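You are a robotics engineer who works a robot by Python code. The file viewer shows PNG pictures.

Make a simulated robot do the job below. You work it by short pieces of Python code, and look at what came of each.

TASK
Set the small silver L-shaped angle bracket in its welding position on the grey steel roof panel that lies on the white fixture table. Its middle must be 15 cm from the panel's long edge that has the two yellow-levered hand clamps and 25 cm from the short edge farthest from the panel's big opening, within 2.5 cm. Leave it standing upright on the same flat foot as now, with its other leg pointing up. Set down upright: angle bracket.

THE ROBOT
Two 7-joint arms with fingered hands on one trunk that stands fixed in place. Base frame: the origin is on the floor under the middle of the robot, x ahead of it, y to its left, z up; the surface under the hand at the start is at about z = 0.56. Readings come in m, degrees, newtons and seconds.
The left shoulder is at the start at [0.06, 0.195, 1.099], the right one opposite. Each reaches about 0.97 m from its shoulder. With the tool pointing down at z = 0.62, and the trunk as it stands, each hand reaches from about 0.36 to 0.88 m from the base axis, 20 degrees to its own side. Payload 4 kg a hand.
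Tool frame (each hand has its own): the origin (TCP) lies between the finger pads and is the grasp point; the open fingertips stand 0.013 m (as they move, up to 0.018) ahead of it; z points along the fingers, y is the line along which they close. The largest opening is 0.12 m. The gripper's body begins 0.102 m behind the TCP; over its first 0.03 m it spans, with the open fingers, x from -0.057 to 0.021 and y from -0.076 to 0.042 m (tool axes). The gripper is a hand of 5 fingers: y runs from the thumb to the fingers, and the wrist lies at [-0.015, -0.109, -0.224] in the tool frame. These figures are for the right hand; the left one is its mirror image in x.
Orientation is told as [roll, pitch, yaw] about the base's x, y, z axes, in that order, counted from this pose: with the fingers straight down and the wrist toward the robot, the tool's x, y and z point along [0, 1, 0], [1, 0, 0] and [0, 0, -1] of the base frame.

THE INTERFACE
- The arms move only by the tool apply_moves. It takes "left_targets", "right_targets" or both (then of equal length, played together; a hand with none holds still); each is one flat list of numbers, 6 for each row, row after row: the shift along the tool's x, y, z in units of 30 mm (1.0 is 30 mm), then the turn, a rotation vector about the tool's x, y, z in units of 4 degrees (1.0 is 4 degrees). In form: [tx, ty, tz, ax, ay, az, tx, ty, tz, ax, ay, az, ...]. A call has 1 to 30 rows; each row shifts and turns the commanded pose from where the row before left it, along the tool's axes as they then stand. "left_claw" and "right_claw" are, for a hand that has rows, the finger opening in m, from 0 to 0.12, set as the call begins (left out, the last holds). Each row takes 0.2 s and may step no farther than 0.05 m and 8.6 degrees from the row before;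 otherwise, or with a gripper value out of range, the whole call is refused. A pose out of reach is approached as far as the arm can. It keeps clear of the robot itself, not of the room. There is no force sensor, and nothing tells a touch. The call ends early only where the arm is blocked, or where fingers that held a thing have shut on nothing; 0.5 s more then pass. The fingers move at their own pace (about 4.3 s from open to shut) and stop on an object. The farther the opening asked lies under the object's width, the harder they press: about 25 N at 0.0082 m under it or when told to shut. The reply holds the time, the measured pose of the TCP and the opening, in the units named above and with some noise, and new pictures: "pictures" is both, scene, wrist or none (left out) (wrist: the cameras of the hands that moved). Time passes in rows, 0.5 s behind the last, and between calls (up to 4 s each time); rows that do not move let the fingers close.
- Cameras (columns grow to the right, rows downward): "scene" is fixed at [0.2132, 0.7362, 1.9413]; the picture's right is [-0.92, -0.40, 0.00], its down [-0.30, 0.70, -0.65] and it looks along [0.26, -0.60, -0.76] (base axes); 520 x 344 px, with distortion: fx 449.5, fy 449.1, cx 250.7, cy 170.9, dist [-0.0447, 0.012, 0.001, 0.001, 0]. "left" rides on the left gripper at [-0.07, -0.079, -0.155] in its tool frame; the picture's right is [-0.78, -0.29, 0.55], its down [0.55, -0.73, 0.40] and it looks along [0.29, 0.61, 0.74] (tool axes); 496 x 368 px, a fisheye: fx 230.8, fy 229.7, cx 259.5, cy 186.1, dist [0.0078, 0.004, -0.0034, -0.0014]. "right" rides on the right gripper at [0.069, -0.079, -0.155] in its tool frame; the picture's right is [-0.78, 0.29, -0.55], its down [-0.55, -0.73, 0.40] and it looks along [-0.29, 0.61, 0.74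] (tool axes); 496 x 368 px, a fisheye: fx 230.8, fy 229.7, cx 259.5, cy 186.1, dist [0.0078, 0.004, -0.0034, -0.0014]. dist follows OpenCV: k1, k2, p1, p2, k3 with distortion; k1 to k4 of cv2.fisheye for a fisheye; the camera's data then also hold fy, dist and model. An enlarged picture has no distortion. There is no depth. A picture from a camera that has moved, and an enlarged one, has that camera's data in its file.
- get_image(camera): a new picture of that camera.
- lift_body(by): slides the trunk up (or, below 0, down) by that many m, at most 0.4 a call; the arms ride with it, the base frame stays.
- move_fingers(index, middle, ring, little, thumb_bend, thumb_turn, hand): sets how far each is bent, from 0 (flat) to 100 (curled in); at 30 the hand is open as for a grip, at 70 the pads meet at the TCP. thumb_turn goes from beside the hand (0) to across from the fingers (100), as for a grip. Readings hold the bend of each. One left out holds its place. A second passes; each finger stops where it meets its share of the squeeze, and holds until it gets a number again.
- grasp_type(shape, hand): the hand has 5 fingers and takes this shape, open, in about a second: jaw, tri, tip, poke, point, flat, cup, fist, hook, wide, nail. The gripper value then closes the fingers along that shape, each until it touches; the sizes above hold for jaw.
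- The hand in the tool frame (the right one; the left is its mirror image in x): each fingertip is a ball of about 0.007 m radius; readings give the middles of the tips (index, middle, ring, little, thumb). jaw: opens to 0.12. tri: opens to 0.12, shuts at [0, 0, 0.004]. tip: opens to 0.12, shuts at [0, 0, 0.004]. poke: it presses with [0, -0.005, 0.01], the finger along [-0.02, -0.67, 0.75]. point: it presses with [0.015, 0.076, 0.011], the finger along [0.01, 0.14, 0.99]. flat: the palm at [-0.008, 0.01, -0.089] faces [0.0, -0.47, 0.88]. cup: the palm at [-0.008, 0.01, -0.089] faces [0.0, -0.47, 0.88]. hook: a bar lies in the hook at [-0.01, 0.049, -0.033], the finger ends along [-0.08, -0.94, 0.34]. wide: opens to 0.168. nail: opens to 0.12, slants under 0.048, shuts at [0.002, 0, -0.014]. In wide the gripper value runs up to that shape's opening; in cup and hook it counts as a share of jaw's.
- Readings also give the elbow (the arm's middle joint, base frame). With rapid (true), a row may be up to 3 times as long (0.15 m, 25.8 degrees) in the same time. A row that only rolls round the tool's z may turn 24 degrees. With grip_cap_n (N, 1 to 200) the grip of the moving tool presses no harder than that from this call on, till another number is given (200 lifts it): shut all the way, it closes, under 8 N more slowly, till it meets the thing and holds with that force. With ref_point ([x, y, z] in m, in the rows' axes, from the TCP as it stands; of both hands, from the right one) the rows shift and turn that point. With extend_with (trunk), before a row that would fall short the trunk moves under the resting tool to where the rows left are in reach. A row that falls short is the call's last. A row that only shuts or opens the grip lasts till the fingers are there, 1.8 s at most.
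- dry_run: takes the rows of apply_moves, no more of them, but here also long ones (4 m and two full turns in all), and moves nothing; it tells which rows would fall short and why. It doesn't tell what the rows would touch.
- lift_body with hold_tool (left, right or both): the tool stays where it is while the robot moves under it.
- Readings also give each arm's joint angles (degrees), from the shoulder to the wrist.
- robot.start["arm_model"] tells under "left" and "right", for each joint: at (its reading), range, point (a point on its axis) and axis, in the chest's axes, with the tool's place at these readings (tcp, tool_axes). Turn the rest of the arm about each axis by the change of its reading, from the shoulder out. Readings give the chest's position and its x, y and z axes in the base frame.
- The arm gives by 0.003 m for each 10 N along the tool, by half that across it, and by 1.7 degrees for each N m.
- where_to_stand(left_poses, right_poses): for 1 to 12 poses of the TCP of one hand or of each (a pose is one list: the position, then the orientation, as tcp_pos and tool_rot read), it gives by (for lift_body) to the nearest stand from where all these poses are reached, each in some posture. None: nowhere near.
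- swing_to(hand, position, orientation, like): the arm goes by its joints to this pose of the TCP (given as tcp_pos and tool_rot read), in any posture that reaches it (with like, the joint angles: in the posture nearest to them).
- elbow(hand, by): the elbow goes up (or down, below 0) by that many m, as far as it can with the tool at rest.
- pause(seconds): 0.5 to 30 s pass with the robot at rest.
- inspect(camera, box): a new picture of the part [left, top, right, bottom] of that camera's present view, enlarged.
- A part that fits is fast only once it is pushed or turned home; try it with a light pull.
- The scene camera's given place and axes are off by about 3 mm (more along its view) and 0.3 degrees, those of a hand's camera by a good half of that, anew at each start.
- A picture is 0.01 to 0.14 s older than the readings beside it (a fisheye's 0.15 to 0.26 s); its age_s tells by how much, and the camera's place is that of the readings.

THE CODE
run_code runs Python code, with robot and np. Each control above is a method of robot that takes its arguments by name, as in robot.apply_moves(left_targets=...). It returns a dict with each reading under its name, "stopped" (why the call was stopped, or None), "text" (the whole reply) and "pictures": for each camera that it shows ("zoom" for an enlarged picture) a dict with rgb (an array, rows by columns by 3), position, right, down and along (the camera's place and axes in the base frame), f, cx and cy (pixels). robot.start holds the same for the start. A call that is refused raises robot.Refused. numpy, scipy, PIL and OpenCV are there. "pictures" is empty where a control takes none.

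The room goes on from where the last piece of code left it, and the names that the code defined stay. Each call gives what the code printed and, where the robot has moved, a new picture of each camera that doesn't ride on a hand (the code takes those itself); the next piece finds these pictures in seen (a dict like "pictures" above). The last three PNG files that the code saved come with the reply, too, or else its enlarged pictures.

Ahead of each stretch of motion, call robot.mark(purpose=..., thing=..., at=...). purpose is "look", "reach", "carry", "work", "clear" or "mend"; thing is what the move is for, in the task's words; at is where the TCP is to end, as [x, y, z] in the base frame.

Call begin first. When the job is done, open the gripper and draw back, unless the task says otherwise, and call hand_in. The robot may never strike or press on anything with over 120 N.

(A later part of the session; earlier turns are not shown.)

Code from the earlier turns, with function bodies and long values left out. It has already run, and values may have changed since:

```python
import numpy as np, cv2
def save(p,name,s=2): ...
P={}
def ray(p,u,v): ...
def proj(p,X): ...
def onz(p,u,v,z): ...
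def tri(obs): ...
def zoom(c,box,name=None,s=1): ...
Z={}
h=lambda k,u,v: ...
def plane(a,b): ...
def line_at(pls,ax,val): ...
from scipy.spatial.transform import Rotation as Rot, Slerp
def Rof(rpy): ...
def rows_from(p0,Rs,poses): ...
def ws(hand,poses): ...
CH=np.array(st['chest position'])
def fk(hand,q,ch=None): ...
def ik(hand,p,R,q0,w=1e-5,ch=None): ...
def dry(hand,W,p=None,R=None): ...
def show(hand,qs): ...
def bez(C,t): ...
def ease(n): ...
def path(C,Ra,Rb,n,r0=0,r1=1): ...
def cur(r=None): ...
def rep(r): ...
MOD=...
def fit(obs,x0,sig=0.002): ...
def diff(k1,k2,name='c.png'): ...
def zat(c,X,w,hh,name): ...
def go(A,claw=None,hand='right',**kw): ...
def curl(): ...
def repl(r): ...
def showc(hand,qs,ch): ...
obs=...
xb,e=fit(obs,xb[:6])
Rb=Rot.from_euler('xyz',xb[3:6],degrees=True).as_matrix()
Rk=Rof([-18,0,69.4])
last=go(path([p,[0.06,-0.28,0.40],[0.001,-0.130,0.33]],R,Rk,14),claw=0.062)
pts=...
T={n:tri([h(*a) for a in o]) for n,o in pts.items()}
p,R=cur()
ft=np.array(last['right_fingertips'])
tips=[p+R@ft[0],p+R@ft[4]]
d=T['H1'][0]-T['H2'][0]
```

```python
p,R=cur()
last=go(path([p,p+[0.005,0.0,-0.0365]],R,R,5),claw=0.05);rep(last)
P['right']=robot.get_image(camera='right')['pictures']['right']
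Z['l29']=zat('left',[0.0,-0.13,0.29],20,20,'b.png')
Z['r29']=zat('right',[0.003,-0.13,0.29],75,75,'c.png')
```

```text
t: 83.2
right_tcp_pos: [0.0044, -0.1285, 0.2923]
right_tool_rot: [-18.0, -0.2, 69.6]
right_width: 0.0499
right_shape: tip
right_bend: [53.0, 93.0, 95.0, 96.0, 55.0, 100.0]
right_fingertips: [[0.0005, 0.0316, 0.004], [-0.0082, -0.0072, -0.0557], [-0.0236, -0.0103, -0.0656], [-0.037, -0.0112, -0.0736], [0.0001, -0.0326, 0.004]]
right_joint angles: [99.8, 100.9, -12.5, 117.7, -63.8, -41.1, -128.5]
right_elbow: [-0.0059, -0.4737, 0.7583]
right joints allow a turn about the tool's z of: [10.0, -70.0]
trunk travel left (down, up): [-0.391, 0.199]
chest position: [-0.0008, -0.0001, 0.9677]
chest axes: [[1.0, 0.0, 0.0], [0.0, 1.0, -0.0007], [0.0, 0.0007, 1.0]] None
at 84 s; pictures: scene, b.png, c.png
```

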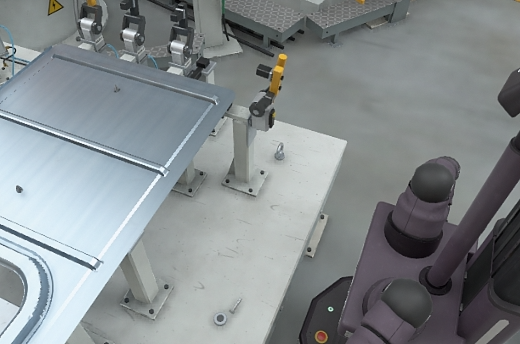

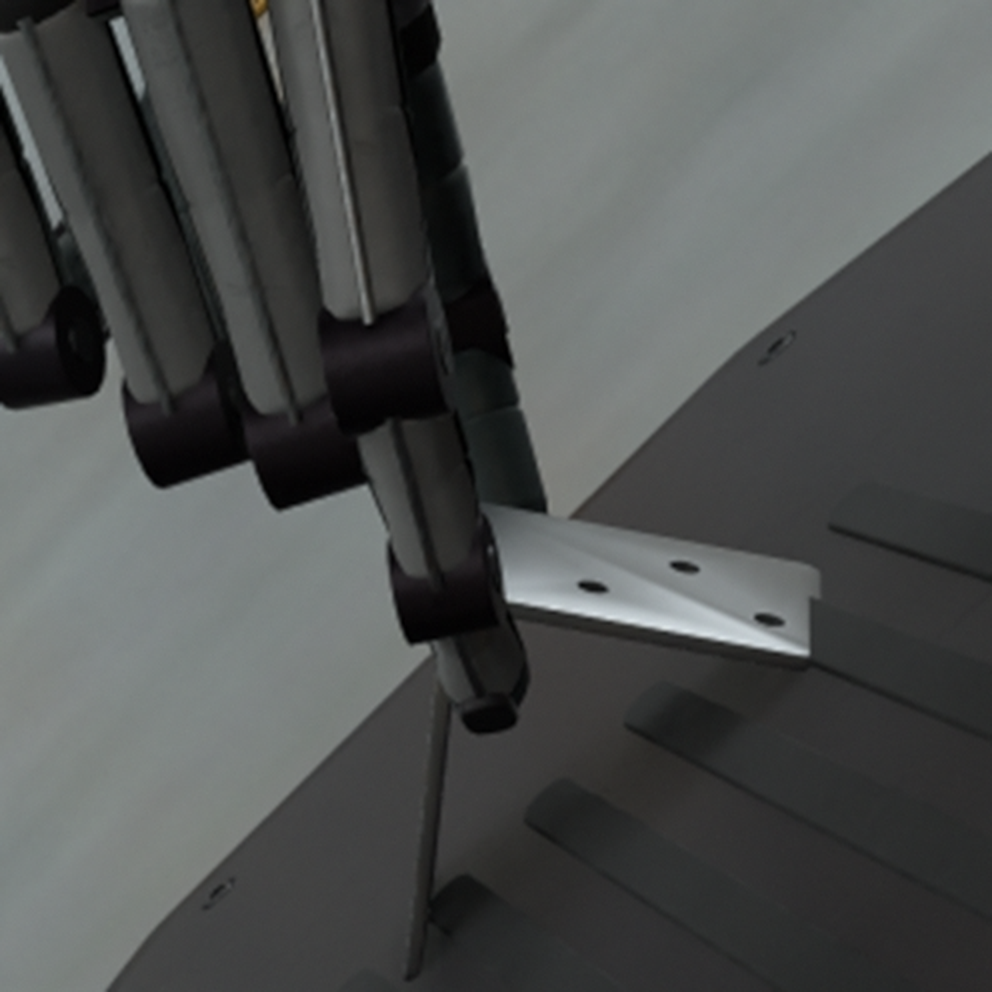

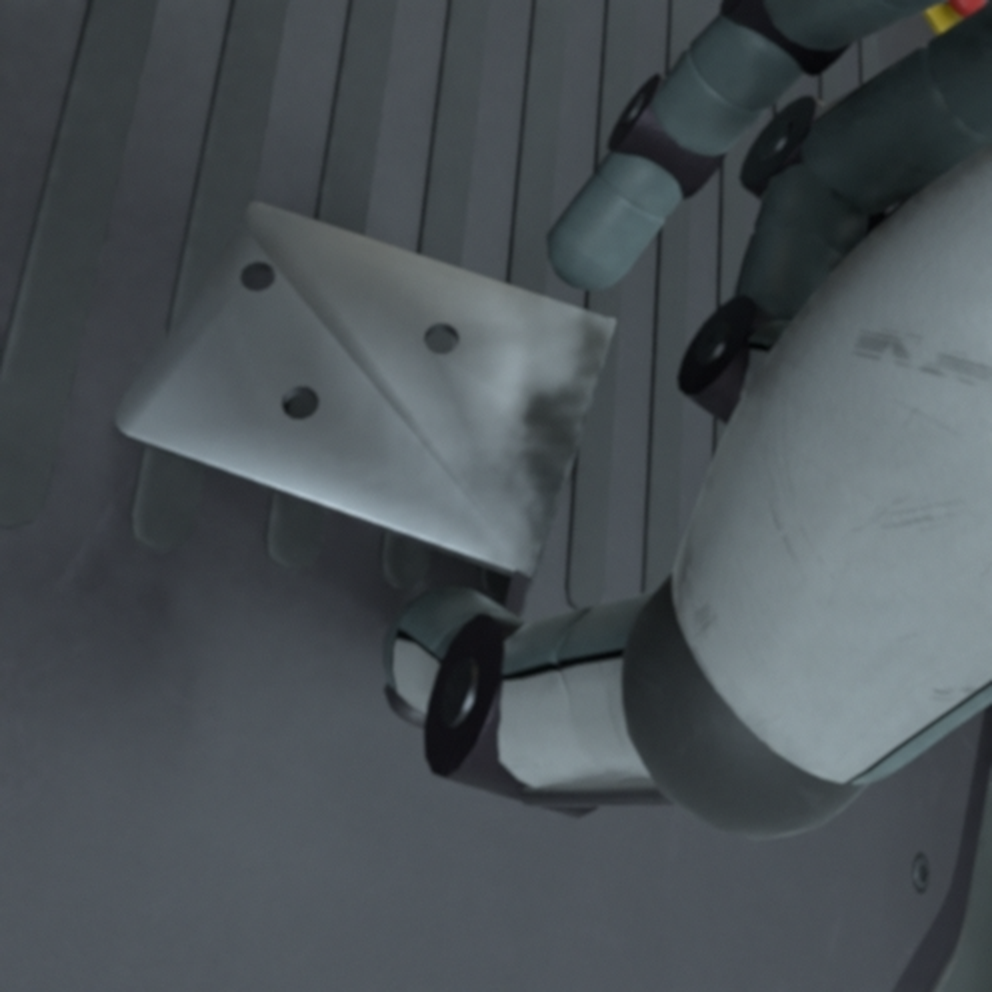

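```python
pts=dict(Au=[('l29',769,620),('r29',258,276)],Bu=[('l29',593,587),('r29',442,338)],Cu=[('l29',684,567),('r29',300,402)],it=[('l29',486,680),('r29',589,249)])
T2={n:tri([h(*a) for a in o]) for n,o in pts.items()}
sh=np.mean([T2[n][0]-T[n][0] for n in ('Au','Bu','Cu')],0);print(sh)
O=(T['H1'][0]+T['H2'][0])/2+sh
print('index in bracket frame (u,v,w)',Rb.T@(T2['it'][0]-O))
p,R=cur()
def sp(W,n):
    X=np.array([w[0] for w in W],float);E=np.array([w[1] for w in W],float)
    d=np.r_[0,np.cumsum(np.sqrt(np.linalg.norm(np.diff(X,axis=0),axis=1)**2+(np.linalg.norm(np.diff(E,axis=0),axis=1)*0.004)**2))];d/=d[-1]
    from scipy.interpolate import PchipInterpolator as PI
    fx,fe=PI(d,X),PI(d,E);t=np.linspace(0,1,n+1)[1:]
    tt=np.linspace(0,1,1001);v=np.minimum(1,np.minimum(tt,1-tt)/0.12+0.15);s=np.r_[0,np.cumsum(v[1:])];s/=s[-1]
    return [(fx(u),Rof(fe(u))) for u in np.interp(t,tt,s)]
def mx(p,R,A):
    M=np.array(rows_from(p,R,A)).reshape(-1,6);return round(np.linalg.norm(M[:,:3],axis=1).max()*0.03,4),round(np.linalg.norm(M[:,3:],axis=1).max()*4,1)
W1=[(p,last['right_tool_rot']),(p+[0,0,0.04],[-18,0,69]),([0.12,-0.26,0.39],[-5,0,50]),([0.21,-0.40,0.44],[8,0,15]),([0.25,-0.46,0.55],[15,0,-10])]
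A=sp(W1,20);print(mx(p,R,A),robot.dry_run(right_targets=rows_from(p,R,A))['text'][:250])
q=np.array(last['right_joint angles']);qs=[]
ch=np.array(last['chest position'])
for a,Q in A:
    q,e=ik('right',a,Q,q,ch=ch);qs.append(q)
showc('right',qs[1::2],ch)
W2=[([0.25,-0.46,0.68],[15,0,-10]),([0.36,-0.36,0.72],[25,0,0]),([0.48,-0.14,0.78],[35,0,10]),([0.58,-0.03,0.95],[45,0,0]),([0.70,-0.04,1.08],[55,0,-25]),([0.86,-0.11,1.06],[60,0,-45])];qs=[]
for a,Q in sp(W2,24):
    q,e=ik('right',a,Q,q);qs.append(q)
showc('right',qs[1::2],CH)
```

```text
[ 0.     -0.0003 -0.    ]
index in bracket frame (u,v,w) [ 0.0062 -0.0345  0.0081]
(np.float64(0.0403), np.float64(6.1)) every row is in reach
right fingertips at the last pose, as now bent (base frame): [[0.282, -0.466, 0.546], [0.24, -0.483, 0.602], [0.234, -0.5, 0.607], [0.23, -0.514, 0.611], [0.218, -0.455, 0.546]]
[  99.   97.  -13.  125.  -61.  -44. -133.] tcp [ 0.004 -0.129  0.332] wr [-0.086 -0.21   0.55 ] el [-0.004 -0.487  0.777] [-18.  -0.  69.]
[  96.   90.  -10.  132.  -56.  -43. -129.] tcp [ 0.028 -0.154  0.359] wr [-0.058 -0.234  0.579] el [ 0.013 -0.509  0.811] [-15.  -0.  65.]
[  92.   80.   -1.  136.  -49.  -37. -117.] tcp [ 0.078 -0.21   0.376] wr [ 0.    -0.289  0.599] el [ 0.046 -0.534  0.867] [-10.   0.  58.]
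[  91.   72.    7.  136.  -46.  -28. -103.] tcp [ 0.122 -0.263  0.391] wr [ 0.049 -0.344  0.615] el [ 0.056 -0.546  0.921] [-5.  0. 49.]
[ 95.  66.  15. 134. -45. -21. -90.] tcp [ 0.154 -0.309  0.405] wr [ 0.079 -0.389  0.629] el [ 0.039 -0.549  0.957] [-0.  0. 40.]
[100.  63.  24. 131. -44. -14. -79.] tcp [ 0.182 -0.355  0.418] wr [ 0.1   -0.432  0.641] el [ 0.013 -0.546  0.978] [ 4.  0. 28.]
[105.  61.  32. 128. -40.  -9. -69.] tcp [ 0.206 -0.394  0.436] wr [ 0.115 -0.467  0.656] el [-0.008 -0.542  0.992] [ 7.  0. 17.]
[109.  58.  38. 128. -35.  -6. -62.] tcp [ 0.226 -0.424  0.467] wr [ 0.124 -0.492  0.684] el [-0.021 -0.537  1.017] [11.  0.  6.]
[113.  52.  46. 130. -29.  -6. -54.] tcp [ 0.242 -0.449  0.517] wr [ 0.129 -0.508  0.731] el [-0.032 -0.526  1.058] [14.  0. -4.]
[116.  47.  50. 132. -25.  -5. -49.] tcp [ 0.25 -0.46  0.55] wr [ 0.13  -0.512  0.762] el [-0.038 -0.515  1.085] [ 15.   0. -10.]
[111.  47.  51. 132. -23.  -3. -47.] tcp [ 0.286 -0.433  0.692] wr [ 0.168 -0.505  0.9  ] el [-0.01  -0.521  1.217] [18. -0. -7.]
[ 98.  46.  51. 132. -19.  -1. -42.] tcp [ 0.349 -0.374  0.715] wr [ 0.238 -0.477  0.913] el [ 0.049 -0.527  1.22 ] [24. -0. -1.]
[ 84.  45.  48. 132. -13.  -3. -38.] tcp [ 0.399 -0.298  0.736] wr [ 0.299 -0.424  0.926] el [ 0.117 -0.52   1.225] [28. -0.  4.]
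[ 66.  46.  44. 132.  -6.  -7. -35.] tcp [ 0.441 -0.209  0.755] wr [ 0.353 -0.353  0.937] el [ 0.193 -0.495  1.229] [32. -0.  8.]
[ 53.  47.  43. 128.   0.  -8. -30.] tcp [ 0.483 -0.136  0.783] wr [ 0.401 -0.294  0.956] el [ 0.247 -0.461  1.238] [35. -0. 10.]
[ 41.  42.  44. 125.  10.  -8. -23.] tcp [ 0.523 -0.075  0.845] wr [ 0.435 -0.241  1.009] el [ 0.27  -0.418  1.275] [39. -0.  7.]
[ 30.  35.  42. 120.  20.  -6. -15.] tcp [ 0.565 -0.033  0.926] wr [ 0.462 -0.202  1.078] el [ 0.265 -0.374  1.325] [44. -0.  2.]
[ 22.  28.  36. 114.  27.  -3.  -8.] tcp [ 0.613 -0.031  1.001] wr [ 0.486 -0.195  1.138] el [ 0.246 -0.343  1.36 ] [48. -0. -6.]
[  1.  23.  16. 106.  38.  -4.  -0.] tcp [ 0.67  -0.036  1.069] wr [ 0.505 -0.178  1.191] el [ 0.233 -0.292  1.392] [ 53.  -0. -19.]
[-11.  29.   2.  96.  47.  -8.   1.] tcp [ 0.737 -0.049  1.08 ] wr [ 0.544 -0.162  1.19 ] el [ 0.26  -0.256  1.384] [ 57.  -0. -31.]
[-16.  39.  -9.  82.  56.  -7.   2.] tcp [ 0.816 -0.086  1.071] wr [ 0.604 -0.168  1.173] el [ 0.303 -0.222  1.355] [ 59.  -0. -40.]
[-20.  47. -21.  72.  62.  -4.   5.] tcp [ 0.86 -0.11  1.06] wr [ 0.641 -0.175  1.159] el [ 0.329 -0.189  1.329] [ 60.  -0. -45.]
at 84 s; pictures: scene
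```

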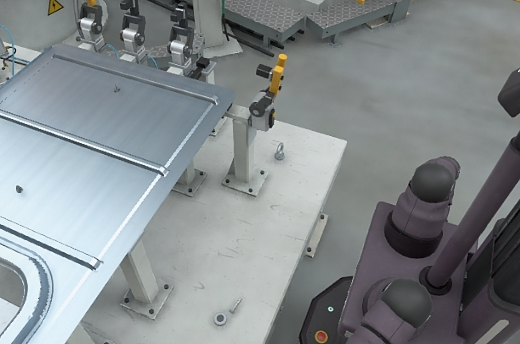

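```python
p,R=cur()
rows=rows_from(p,R,[(p+[0.001,-0.0004,0.0015],R)])+[0.]*6*5
last=robot.apply_moves(right_targets=rows,right_claw=0.0,grip_cap_n=6);rep(last)
Z['l30']=zat('left',[0.0,-0.13,0.29],20,20,'b.png')
Z['r30']=zoom('right',[175,165,325,315],'c.png',2)
```

```text
t: 85.4
right_tcp_pos: [0.0055, -0.1291, 0.2944]
right_tool_rot: [-18.0, -0.2, 69.5]
right_width: 0.0197
right_shape: tip
right_bend: [67.0, 99.0, 100.0, 100.0, 63.0, 100.0]
right_fingertips: [[0.001, 0.0118, 0.0035], [-0.0078, -0.0066, -0.0669], [-0.0246, -0.0082, -0.0746], [-0.0367, -0.0091, -0.081], [0.0003, -0.016, 0.0026]]
right_joint angles: [99.7, 100.6, -12.4, 118.0, -63.7, -41.1, -128.5]
right_elbow: [-0.0035, -0.4736, 0.7575]
right joints allow a turn about the tool's z of: [10.0, -70.0]
trunk travel left (down, up): [-0.391, 0.199]
chest position: [-0.0008, -0.0001, 0.9677]
chest axes: [[1.0, 0.0, 0.0], [0.0, 1.0, -0.0006], [0.0, 0.0006, 1.0]] None
at 85 s; pictures: scene, b.png, c.png
```

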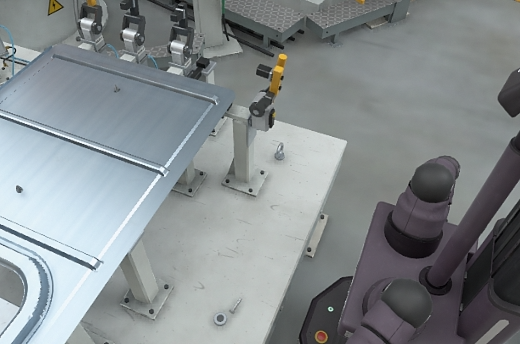

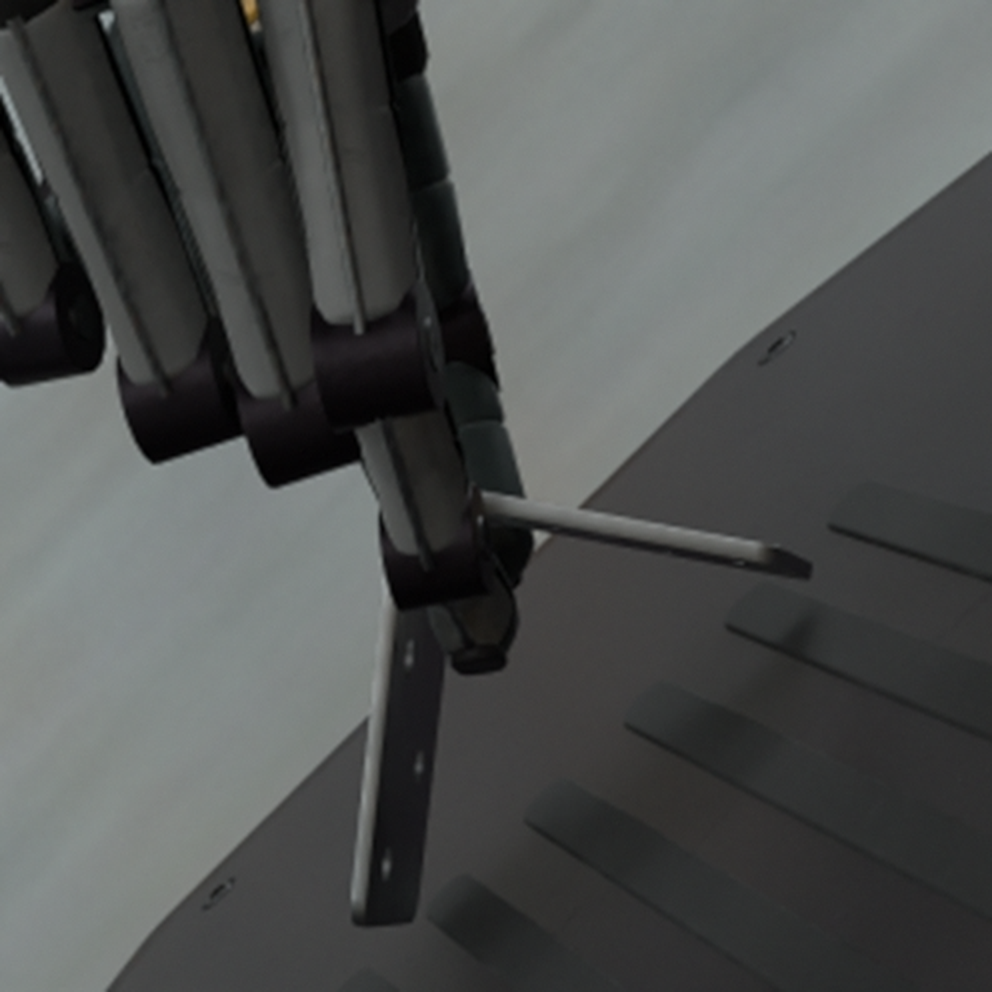

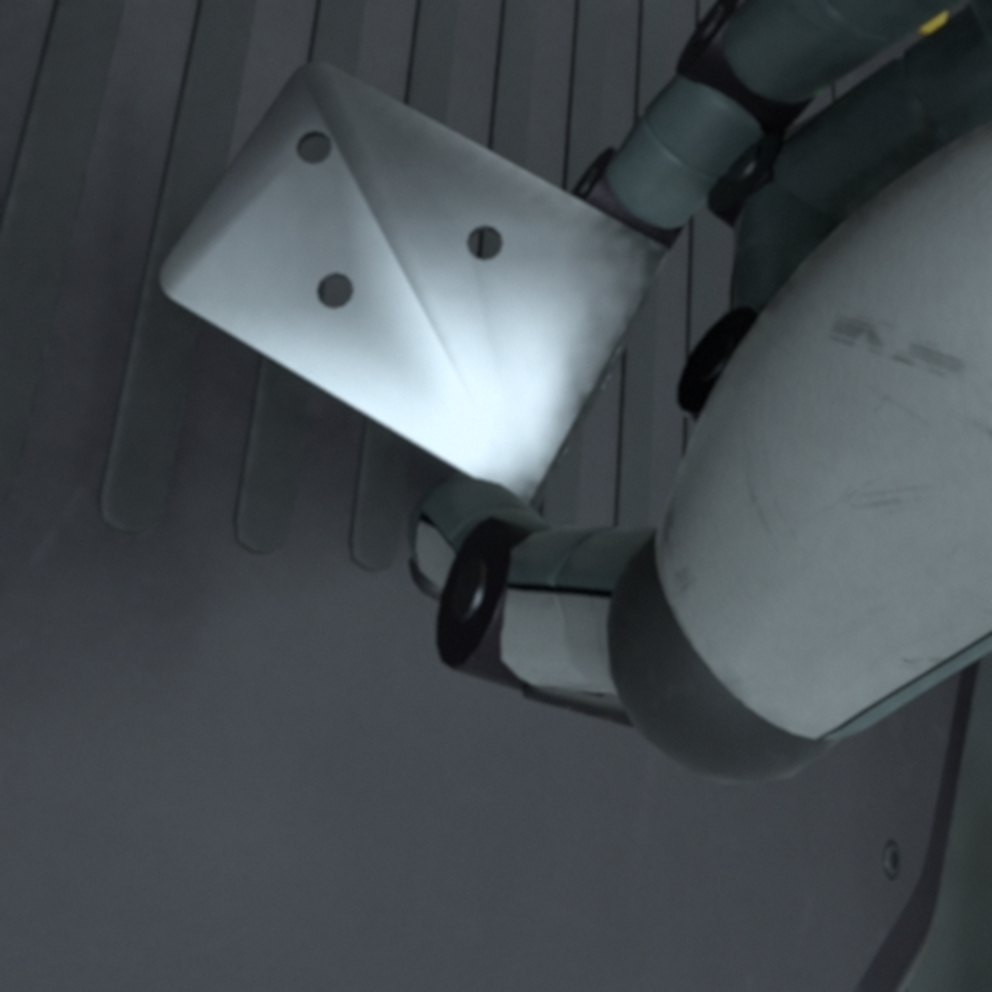

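```python
p,R=cur()
robot.mark(purpose='mend',thing='angle bracket',at=[0.55,0.04,0.606])
last=go(path([p,p+[0.005,-0.008,0.035]],R,R,5));rep(last)
Z['l31']=zat('left',[0.008,-0.137,0.325],20,20,'b.png')
Z['r31']=zoom('right',[175,165,325,315],'a.png',2);diff('r30','r31')
p,R=cur()
W1=[(p,last['right_tool_rot']),([0.12,-0.26,0.39],[-12,0,55]),([0.22,-0.40,0.47],[-5,0,35]),([0.27,-0.43,0.64],[0,0,20]),([0.37,-0.32,0.70],[8,0,10]),([0.48,-0.12,0.69],[22,0,-5]),([0.55,0.04,0.64],[40,0,-20])]
A=sp(W1,30);print(mx(p,R,A),robot.dry_run(right_targets=rows_from(p,R,A))['text'][:350])
```

```text
t: 87.1
right_tcp_pos: [0.0105, -0.1397, 0.3293]
right_tool_rot: [-17.9, -0.1, 69.5]
right_width: 0.0052
right_shape: tip
right_bend: [71.0, 100.0, 100.0, 100.0, 68.0, 100.0]
right_fingertips: [[0.0004, 0.0057, 0.0029], [-0.0076, -0.0044, -0.0705], [-0.0246, -0.0061, -0.0796], [-0.0378, -0.0074, -0.0843], [0.0006, -0.0087, 0.0033]]
right_joint angles: [98.5, 95.7, -12.3, 124.9, -61.8, -42.0, -131.0]
right_elbow: [0.0031, -0.4896, 0.7886]
right joints allow a turn about the tool's z of: [10.0, -90.0]
trunk travel left (down, up): [-0.391, 0.199]
chest position: [-0.0008, -0.0001, 0.9684]
chest axes: [[1.0, 0.0, 0.0], [0.0, 1.0, -0.0006], [0.0, 0.0006, 1.0]] None
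(np.float64(0.0483), np.float64(5.1)) every row is in reach
right fingertips at the last pose, as now bent (base frame): [[0.555, 0.043, 0.638], [0.527, -0.004, 0.688], [0.52, -0.021, 0.685], [0.515, -0.034, 0.68], [0.542, 0.047, 0.637]]
at 87 s; pictures: scene, b.png, a.png, c.png
```

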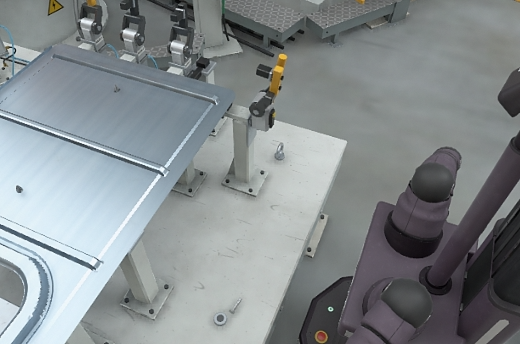

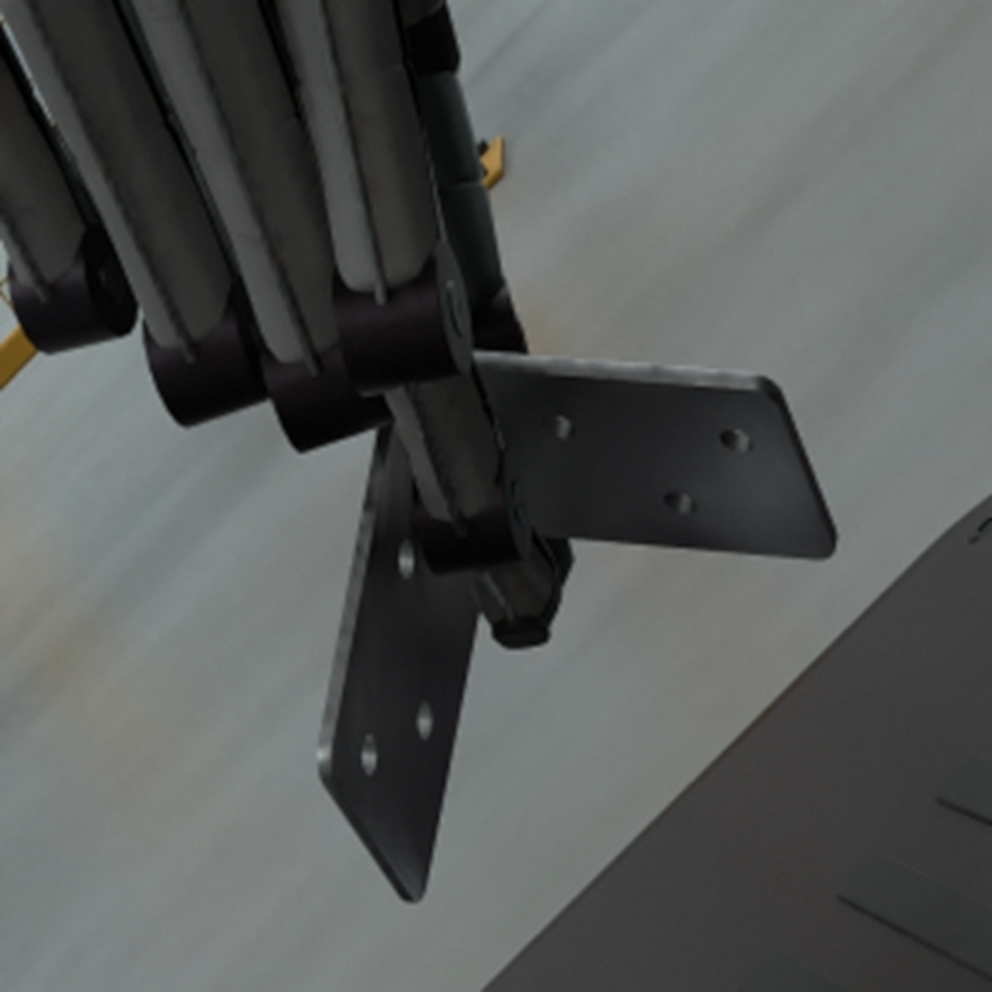

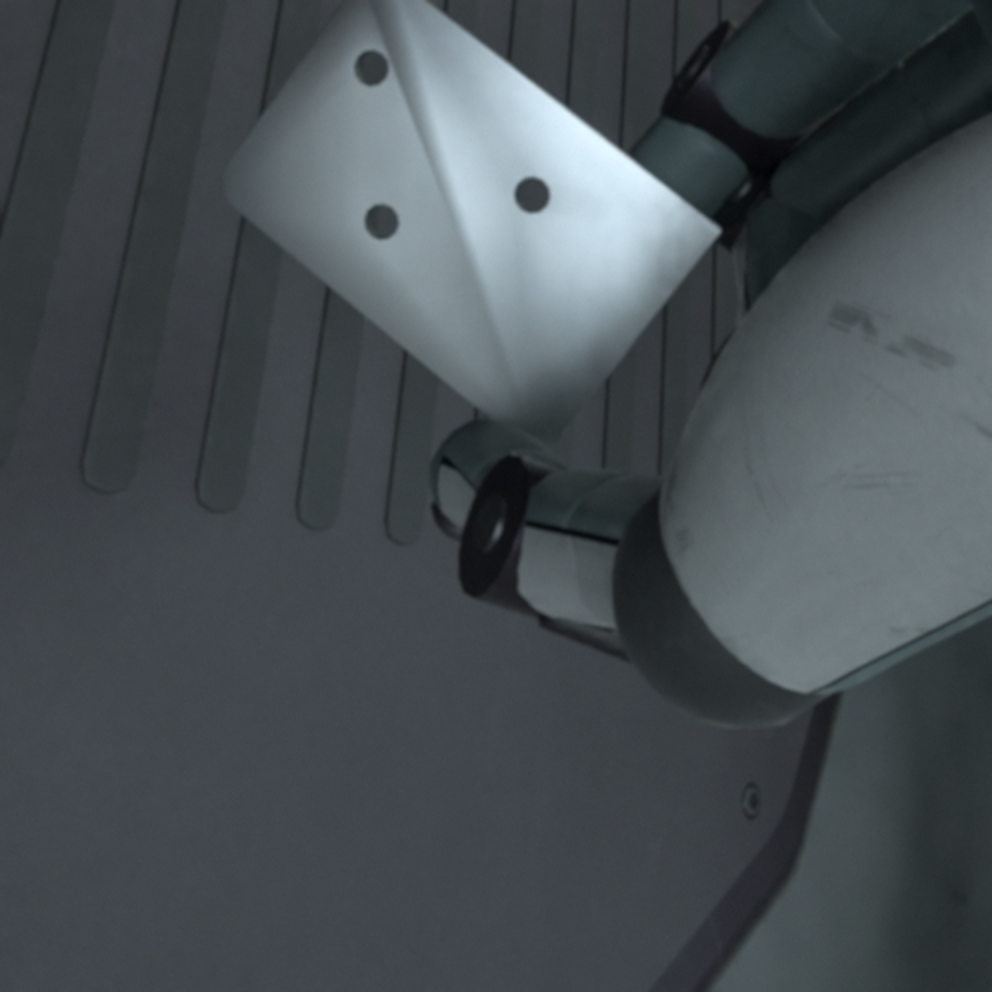

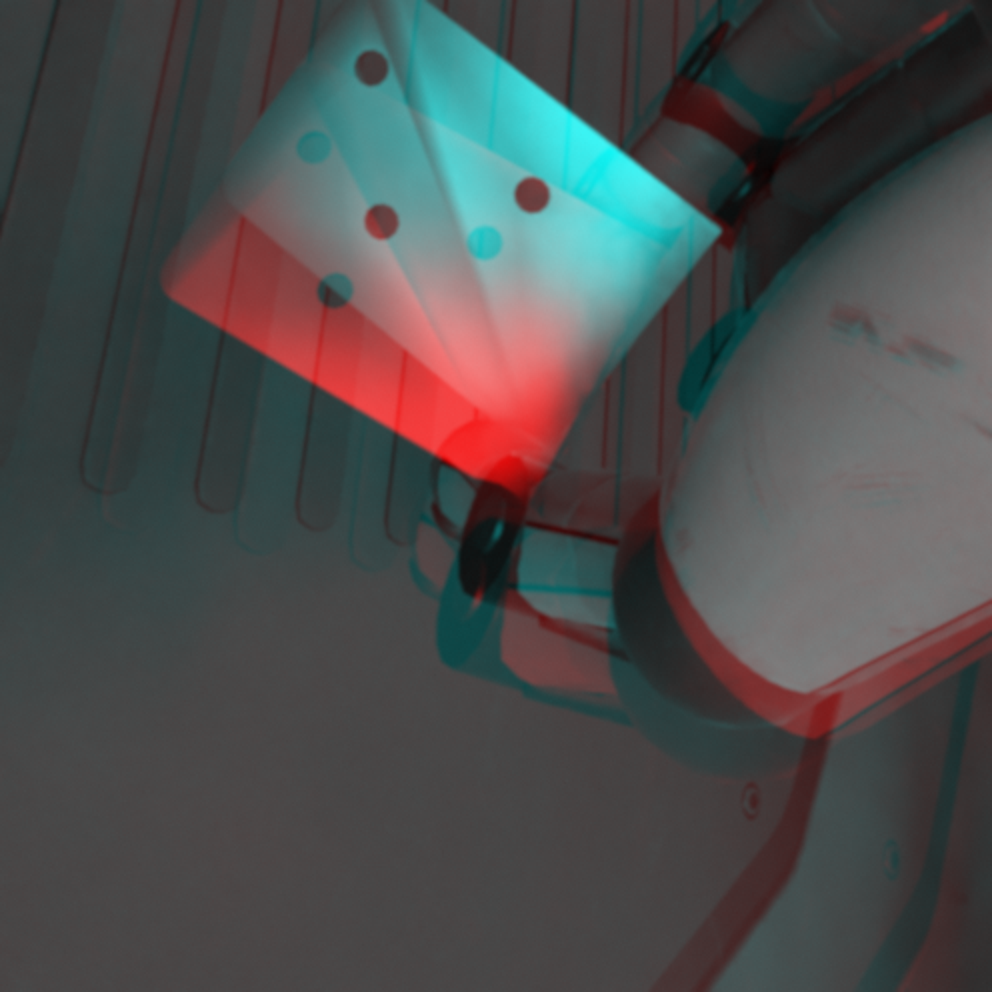

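```python
last=robot.pause(seconds=2.0);rep(last)
Z['l32']=zat('left',[0.008,-0.137,0.325],20,20,'b.png')
Z['r32']=zoom('right',[175,165,325,315]);diff('r31','r32')
Z['r33']=zoom('right',[165,135,335,305],'a.png',2)
```

```text
t: 89.1
right_tcp_pos: [0.0104, -0.1398, 0.3293]
right_tool_rot: [-18.1, -0.1, 69.5]
right_width: 0.0055
right_shape: tip
right_bend: [71.0, 100.0, 100.0, 100.0, 68.0, 100.0]
right_fingertips: [[0.0004, 0.0057, 0.0029], [-0.0076, -0.0044, -0.0705], [-0.0246, -0.0061, -0.0796], [-0.0378, -0.0074, -0.0843], [0.0006, -0.0087, 0.0033]]
right_joint angles: [98.6, 95.7, -12.3, 124.9, -61.9, -42.0, -131.0]
right_elbow: [-0.0006, -0.4901, 0.7844]
trunk travel left (down, up): [-0.391, 0.199]
chest position: [-0.0008, -0.0001, 0.9684]
chest axes: [[1.0, 0.0, 0.0], [0.0, 1.0, -0.0006], [0.0, 0.0006, 1.0]] None
at 89 s; pictures: scene, b.png, c.png, a.png
```

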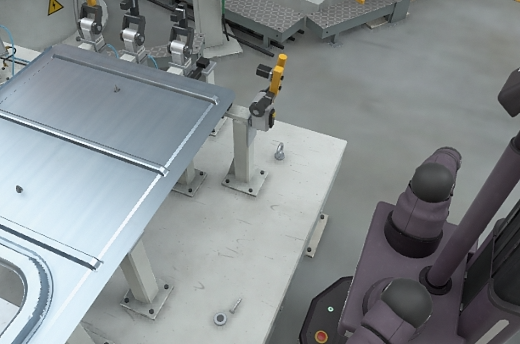

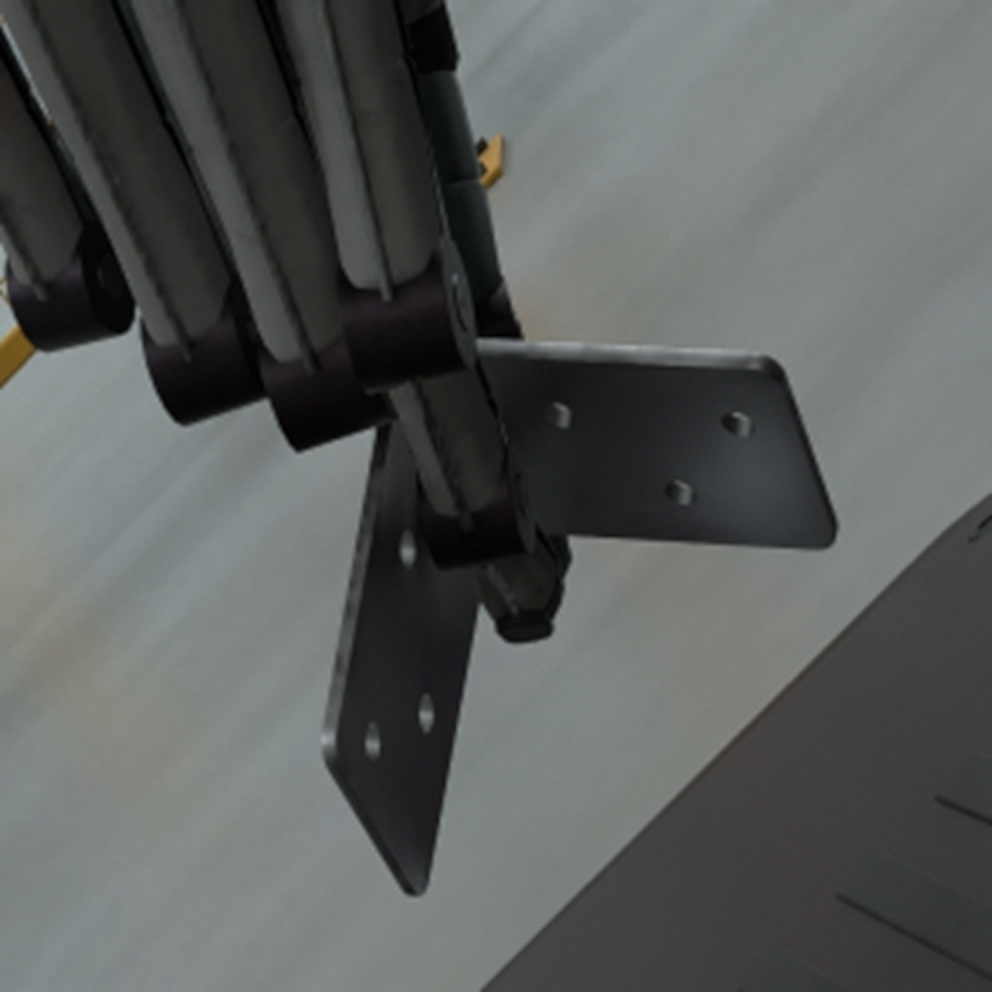

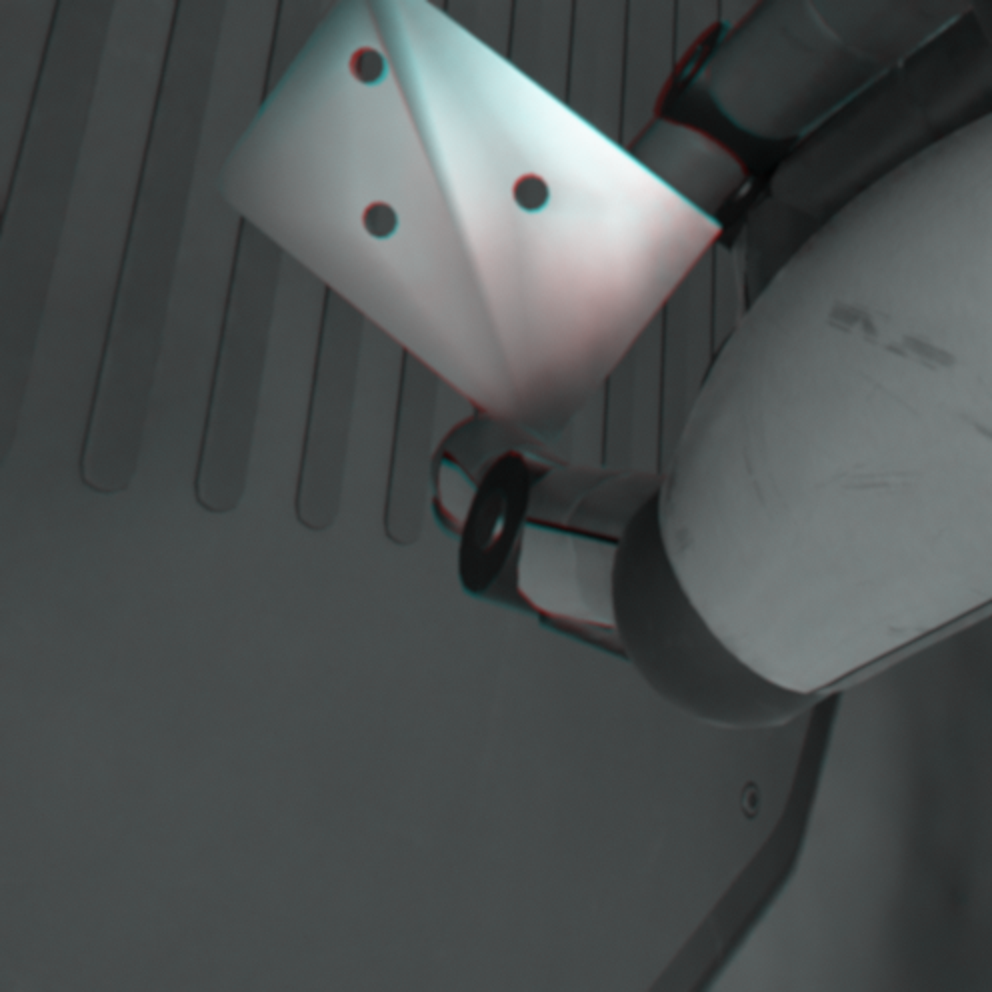

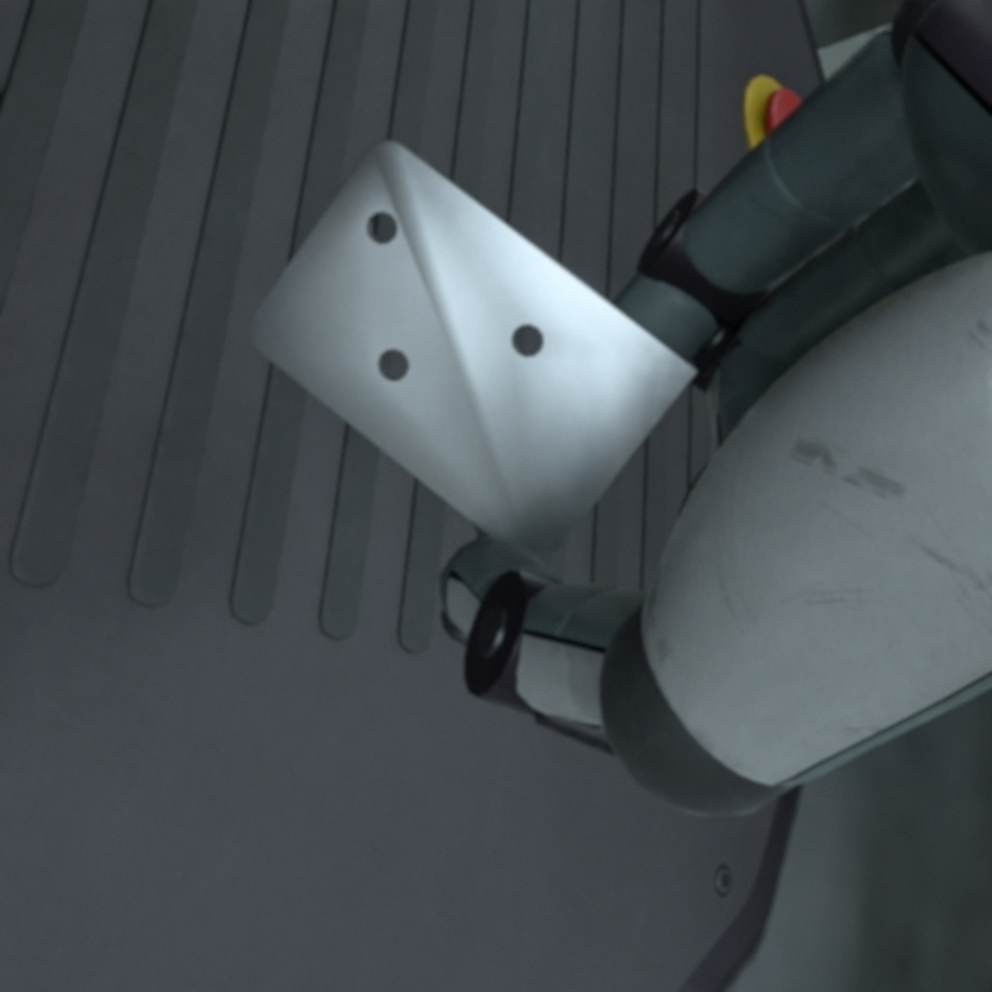

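```python
# model with origin at the outer corner's middle
MOD=dict(H1=[0,-0.02,0],H2=[0,0.02,0],Au=[0,-0.008,0.0495],Bu=[0,-0.008,0.0215],Cu=[0,0.008,0.0355],Ab=[0.0495,-0.008,0],Bb=[0.0215,-0.008,0],Cb=[0.0355,0.008,0],
 Ai=[0.0025,-0.008,0.0495],Bi=[0.0025,-0.008,0.0215],Ci=[0.0025,0.008,0.0355],A=[0.0495,-0.008,0.0025],B=[0.0215,-0.008,0.0025],C=[0.0355,0.008,0.0025],
 F1=[0.0585,-0.0195,0.0012],F2=[0.0585,0.0195,0.0012],T1=[0.0012,-0.0195,0.0585],T2=[0.0012,0.0195,0.0585])
def eul(u,w):
    u=np.array(u,float);w=np.array(w,float);return Rot.from_matrix(np.stack([u,np.cross(w,u),w],1)).as_euler('xyz',degrees=True)
def Rx(x): return Rot.from_euler('xyz',x[3:6],degrees=True).as_matrix()
def corners(x): return {n:(x[:3]+Rx(x)@MOD[n]).round(4).tolist() for n in ('H1','H2','F1','F2','T1','T2')}
obs=[('r33','Au',382,228),('r33','Bu',527,340),('r33','Cu',393,365),('r33','H1',698,371),('r33','T1',388,139),('r33','T2',249,335),
('l32','Ai',737,423),('l32','Bi',558,415),('l32','Ci',678,492),('l32','A',373,742),('l32','B',408,552),('l32','C',427,714),('l32','F1',328,753),('l32','F2',420,897),('l32','T1',778,358),('l32','T2',838,545)]
R1=Rot.from_rotvec(np.radians(38)*np.array([0.94,-0.34,0])).as_matrix()@Rb
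xh,e=fit(obs,np.r_[0.005,-0.135,0.35,Rot.from_matrix(R1).as_euler('xyz',degrees=True)]);print(xh,e);print(Rx(xh).T);print(corners(xh))
p,R=cur();Ot=R.T@(xh[:3]-p);Rt=R.T@Rx(xh);print(Ot,Rt.T)
ft=np.array(last['right_fingertips']);print('tips in bracket frame',Rt.T@(ft[0]-Ot),Rt.T@(ft[4]-Ot))
for pit in (-10,-15,-20,-25,-30):
    Q=Rof([-18,pit,95]);print(pit,'tilt',np.degrees(np.arcsin(-(Q@Rt)[2,1])).round(1),{n:round(float((Q@(Ot+Rt@MOD[n]))[2]),4) for n in ('H2','F2','T2')},'thumb',(Q@ft[4])[2].round(4),'idx',(Q@ft[0])[2].round(4))
W1=[(p,last['right_tool_rot']),([0.12,-0.26,0.39],[-18,0,68]),([0.23,-0.37,0.47],[-18,0,66]),([0.28,-0.39,0.62],[-18,0,66]),([0.38,-0.30,0.68],[-18,-3,72]),([0.48,-0.13,0.67],[-18,-8,84]),([0.53,0.0,0.605],[-18,-15,95])]
A=sp(W1,30);print(mx(p,R,A),robot.dry_run(right_targets=rows_from(p,R,A))['text'][:350])
```

```text
[   0.0096   -0.1298    0.3465 -126.4026   26.1708   32.3012   -0.0013
   -0.0041    0.0004    0.0001    0.0005   -0.    ] 0.795499320225321
[[ 0.7586  0.4796 -0.441 ]
 [ 0.0171 -0.6913 -0.7224]
 [-0.6513  0.5404 -0.5326]]
{'H1': [0.0093, -0.116, 0.361], 'H2': [0.01, -0.1436, 0.3321], 'F1': [0.0529, -0.0876, 0.3342], 'F2': [0.0536, -0.1146, 0.306], 'T1': [-0.0279, -0.0841, 0.3289], 'T2': [-0.0272, -0.1111, 0.3007]}
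[-0.0013  0.0091 -0.0177] [[-0.3783  0.7141  0.589 ]
 [-0.0213 -0.6428  0.7657]
 [ 0.9254  0.2772  0.2584]]
tips in bracket frame [0.009  0.0179 0.006 ] [-0.0011  0.0275  0.0023]
-10 tilt 55.3 {'H2': 0.0021, 'F2': -0.0164, 'T2': -0.0257} thumb -0.0048 idx -0.0018
-15 tilt 59.7 {'H2': 0.0017, 'F2': -0.0126, 'T2': -0.024} thumb -0.0055 idx -0.0013
-20 tilt 63.9 {'H2': 0.0013, 'F2': -0.0088, 'T2': -0.0221} thumb -0.0061 idx -0.0008
-25 tilt 67.8 {'H2': 0.0009, 'F2': -0.0049, 'T2': -0.02} thumb -0.0067 idx -0.0002
-30 tilt 71.2 {'H2': 0.0005, 'F2': -0.0009, 'T2': -0.0178} thumb -0.0072 idx 0.0004
(np.float64(0.0428), np.float64(3.0)) every row is in reach
right fingertips at the last pose, as now bent (base frame): [[0.53, 0.007, 0.602], [0.518, -0.023, 0.669], [0.531, -0.026, 0.682], [0.543, -0.028, 0.69], [0.532, -0.007, 0.599]]
at 89 s; pictures: scene
```

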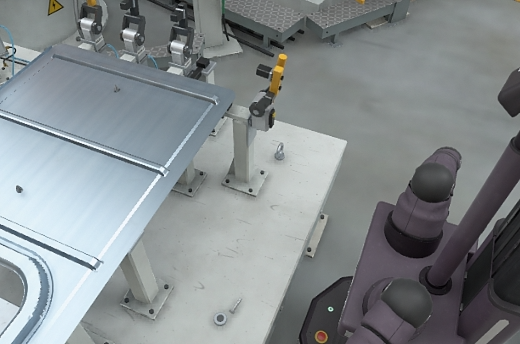

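```python
p,R=cur()
W1=[(p,last['right_tool_rot']),([0.12,-0.26,0.385],[-18,0,69]),([0.23,-0.37,0.47],[-18,0,69]),([0.28,-0.39,0.61],[-18,0,69]),([0.38,-0.30,0.665],[-17,-2,73]),([0.48,-0.13,0.65],[-14,-7,85]),([0.53,0.0,0.605],[-8,-14,97])]
A=sp(W1,30);print(mx(p,R,A))
robot.mark(purpose='mend',thing='angle bracket',at=[0.53,0.0,0.58])
last=go(A);rep(last)
Z['r34']=zoom('right',[165,135,335,305],'b.png',2)
Z['s34']=zat('scene',[0.53,0.01,0.605],42,28,'c.png')
```

```text
(np.float64(0.0425), np.float64(3.7))
t: 96.5
right_tcp_pos: [0.5331, 0.0017, 0.6025]
right_tool_rot: [-7.7, -14.1, 97.1]
right_width: 0.002
right_shape: tip
right_bend: [70.0, 100.0, 100.0, 100.0, 69.0, 100.0]
right_fingertips: [[0.0008, 0.0047, 0.0034], [-0.0076, -0.0044, -0.0705], [-0.0246, -0.0061, -0.0796], [-0.0378, -0.0074, -0.0843], [-0.0006, -0.0083, 0.0034]]
right_joint angles: [17.5, 59.5, 11.8, 111.2, -125.0, -25.9, 17.0]
right_elbow: [0.3736, -0.3285, 1.0753]
right joints allow a turn about the tool's z of: [10.0, -240.0]
trunk travel left (down, up): [-0.391, 0.199]
chest position: [0.0017, 0.001, 0.9675]
chest axes: [[1.0, 0.0, -0.0016], [0.0, 1.0, -0.001], [0.0016, 0.001, 1.0]] None
at 97 s; pictures: scene, b.png, c.png
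```

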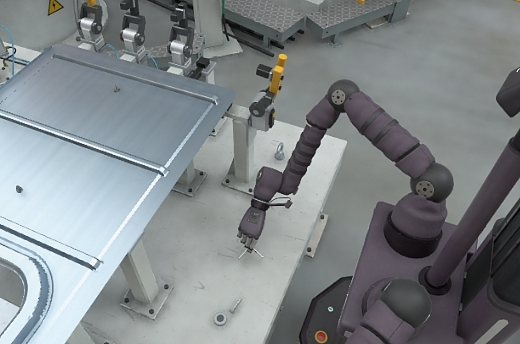

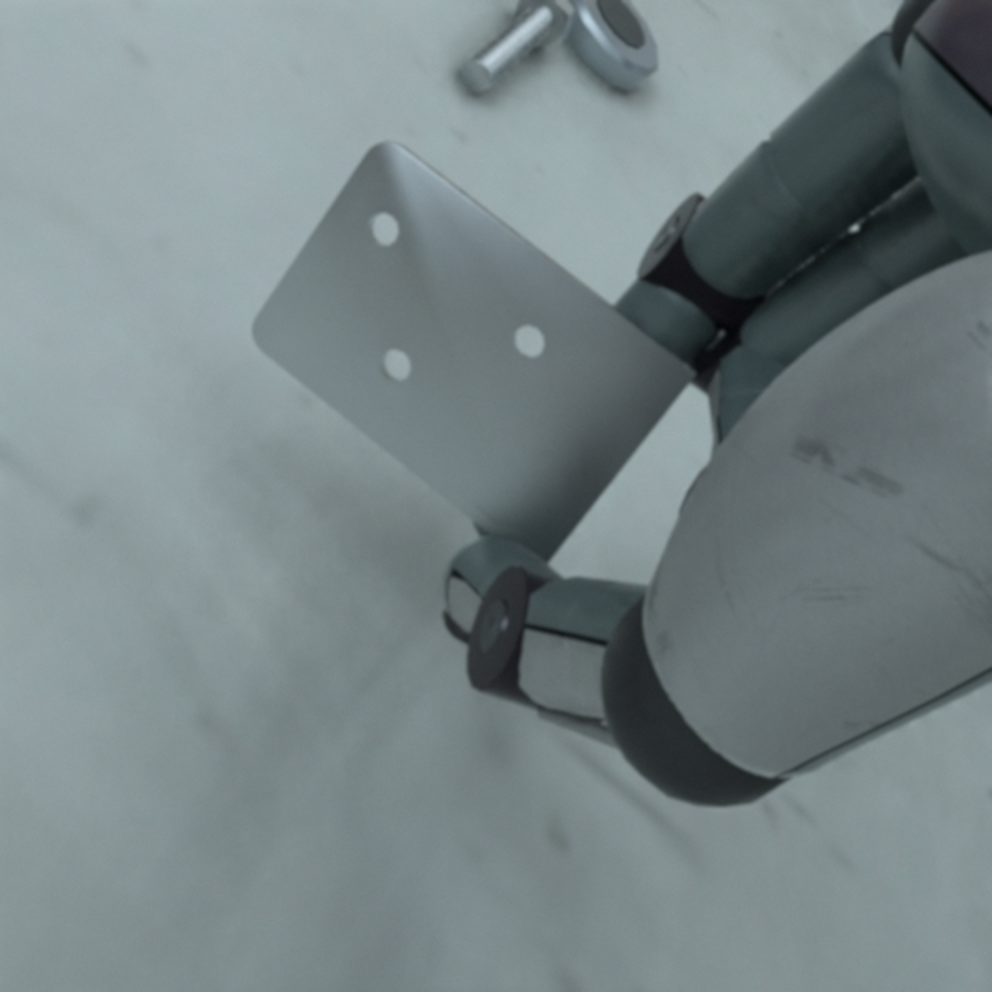

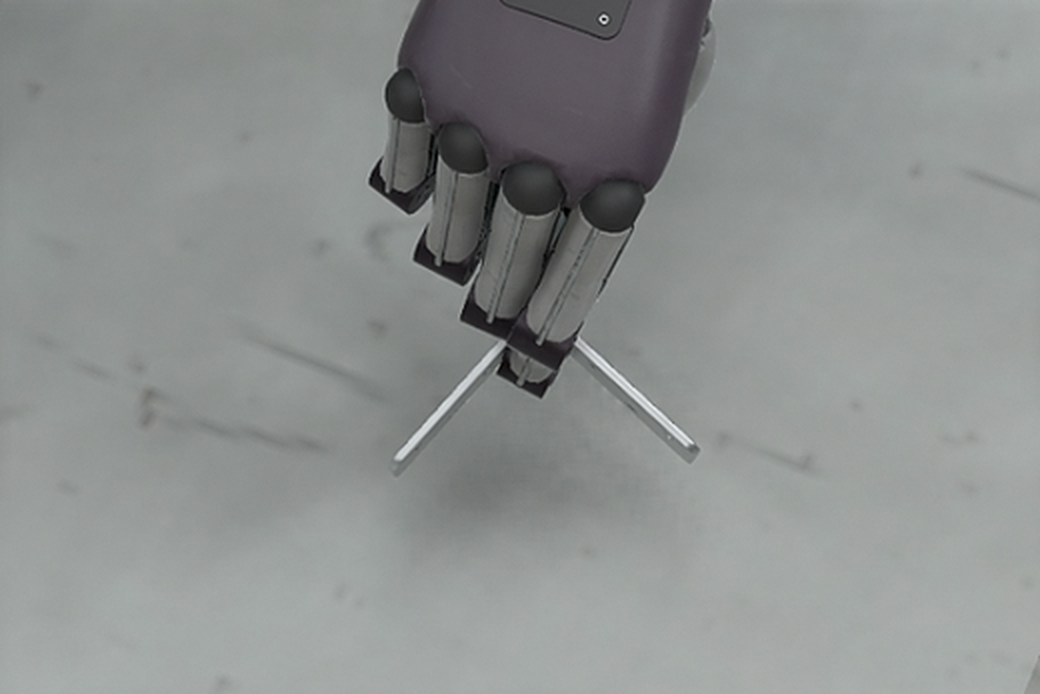

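```python
p,R=cur();Q=Rof([-2.5,-13,97])
hs={n:round(float((Q@(Ot+Rt@MOD[n]))[2]),4) for n in ('H2','F2','T2')};print(hs)
t=np.array([p[0],p[1],0.5612-min(hs.values())]);print(t)
last=go(path([p,t],R,Q,5));rep(last)
Z['r35']=zoom('right',[165,135,335,305],'a.png',2)
p,R=cur()
A=[(p+[0,0,0.0008*(i+1)],R) for i in range(10)]
last=go(A,claw=0.06);rep(last)
Z['r36']=zoom('right',[165,135,335,305],'b.png',2)
Z['s36']=zat('scene',[0.53,0.01,0.59],42,28,'c.png')
```

```text
{'H2': 0.0015, 'F2': -0.0215, 'T2': -0.0119}
[0.5331 0.0017 0.5827]
t: 98.1
right_tcp_pos: [0.532, 0.0001, 0.5837]
right_tool_rot: [-2.5, -12.8, 96.9]
right_width: 0.002
right_shape: tip
right_bend: [70.0, 100.0, 100.0, 100.0, 69.0, 100.0]
right_fingertips: [[0.0008, 0.0047, 0.0034], [-0.0076, -0.0044, -0.0705], [-0.0246, -0.0061, -0.0796], [-0.0378, -0.0074, -0.0843], [0.0011, -0.0075, 0.003]]
right_joint angles: [11.4, 62.2, 4.6, 105.3, -128.0, -32.2, 24.9]
right_elbow: [0.3818, -0.2999, 1.0725]
right joints allow a turn about the tool's z of: [20.0, -250.0]
trunk travel left (down, up): [-0.391, 0.199]
chest position: [0.0018, 0.0011, 0.9675]
chest axes: [[1.0, 0.0, -0.0017], [0.0, 1.0, -0.0011], [0.0017, 0.0011, 1.0]] None
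t: 101.7
right_tcp_pos: [0.5297, 0.0019, 0.5922]
right_tool_rot: [-2.5, -12.9, 96.9]
right_width: 0.0639
right_shape: tip
right_bend: [50.0, 93.0, 95.0, 96.0, 48.0, 100.0]
right_fingertips: [[0.0006, 0.0372, 0.0053], [-0.0087, -0.0068, -0.0564], [-0.024, -0.0103, -0.0651], [-0.0373, -0.0097, -0.0741], [0.0006, -0.0378, 0.0033]]
right_joint angles: [12.0, 61.3, 5.6, 106.2, -129.2, -31.6, 26.0]
right_elbow: [0.3834, -0.3015, 1.0758]
right joints allow a turn about the tool's z of: [20.0, -250.0]
trunk travel left (down, up): [-0.391, 0.199]
chest position: [0.0014, 0.0012, 0.9676]
chest axes: [[1.0, 0.0, -0.0017], [0.0, 1.0, -0.0011], [0.0017, 0.0011, 1.0]] None
at 102 s; pictures: scene, a.png, b.png, c.png
```

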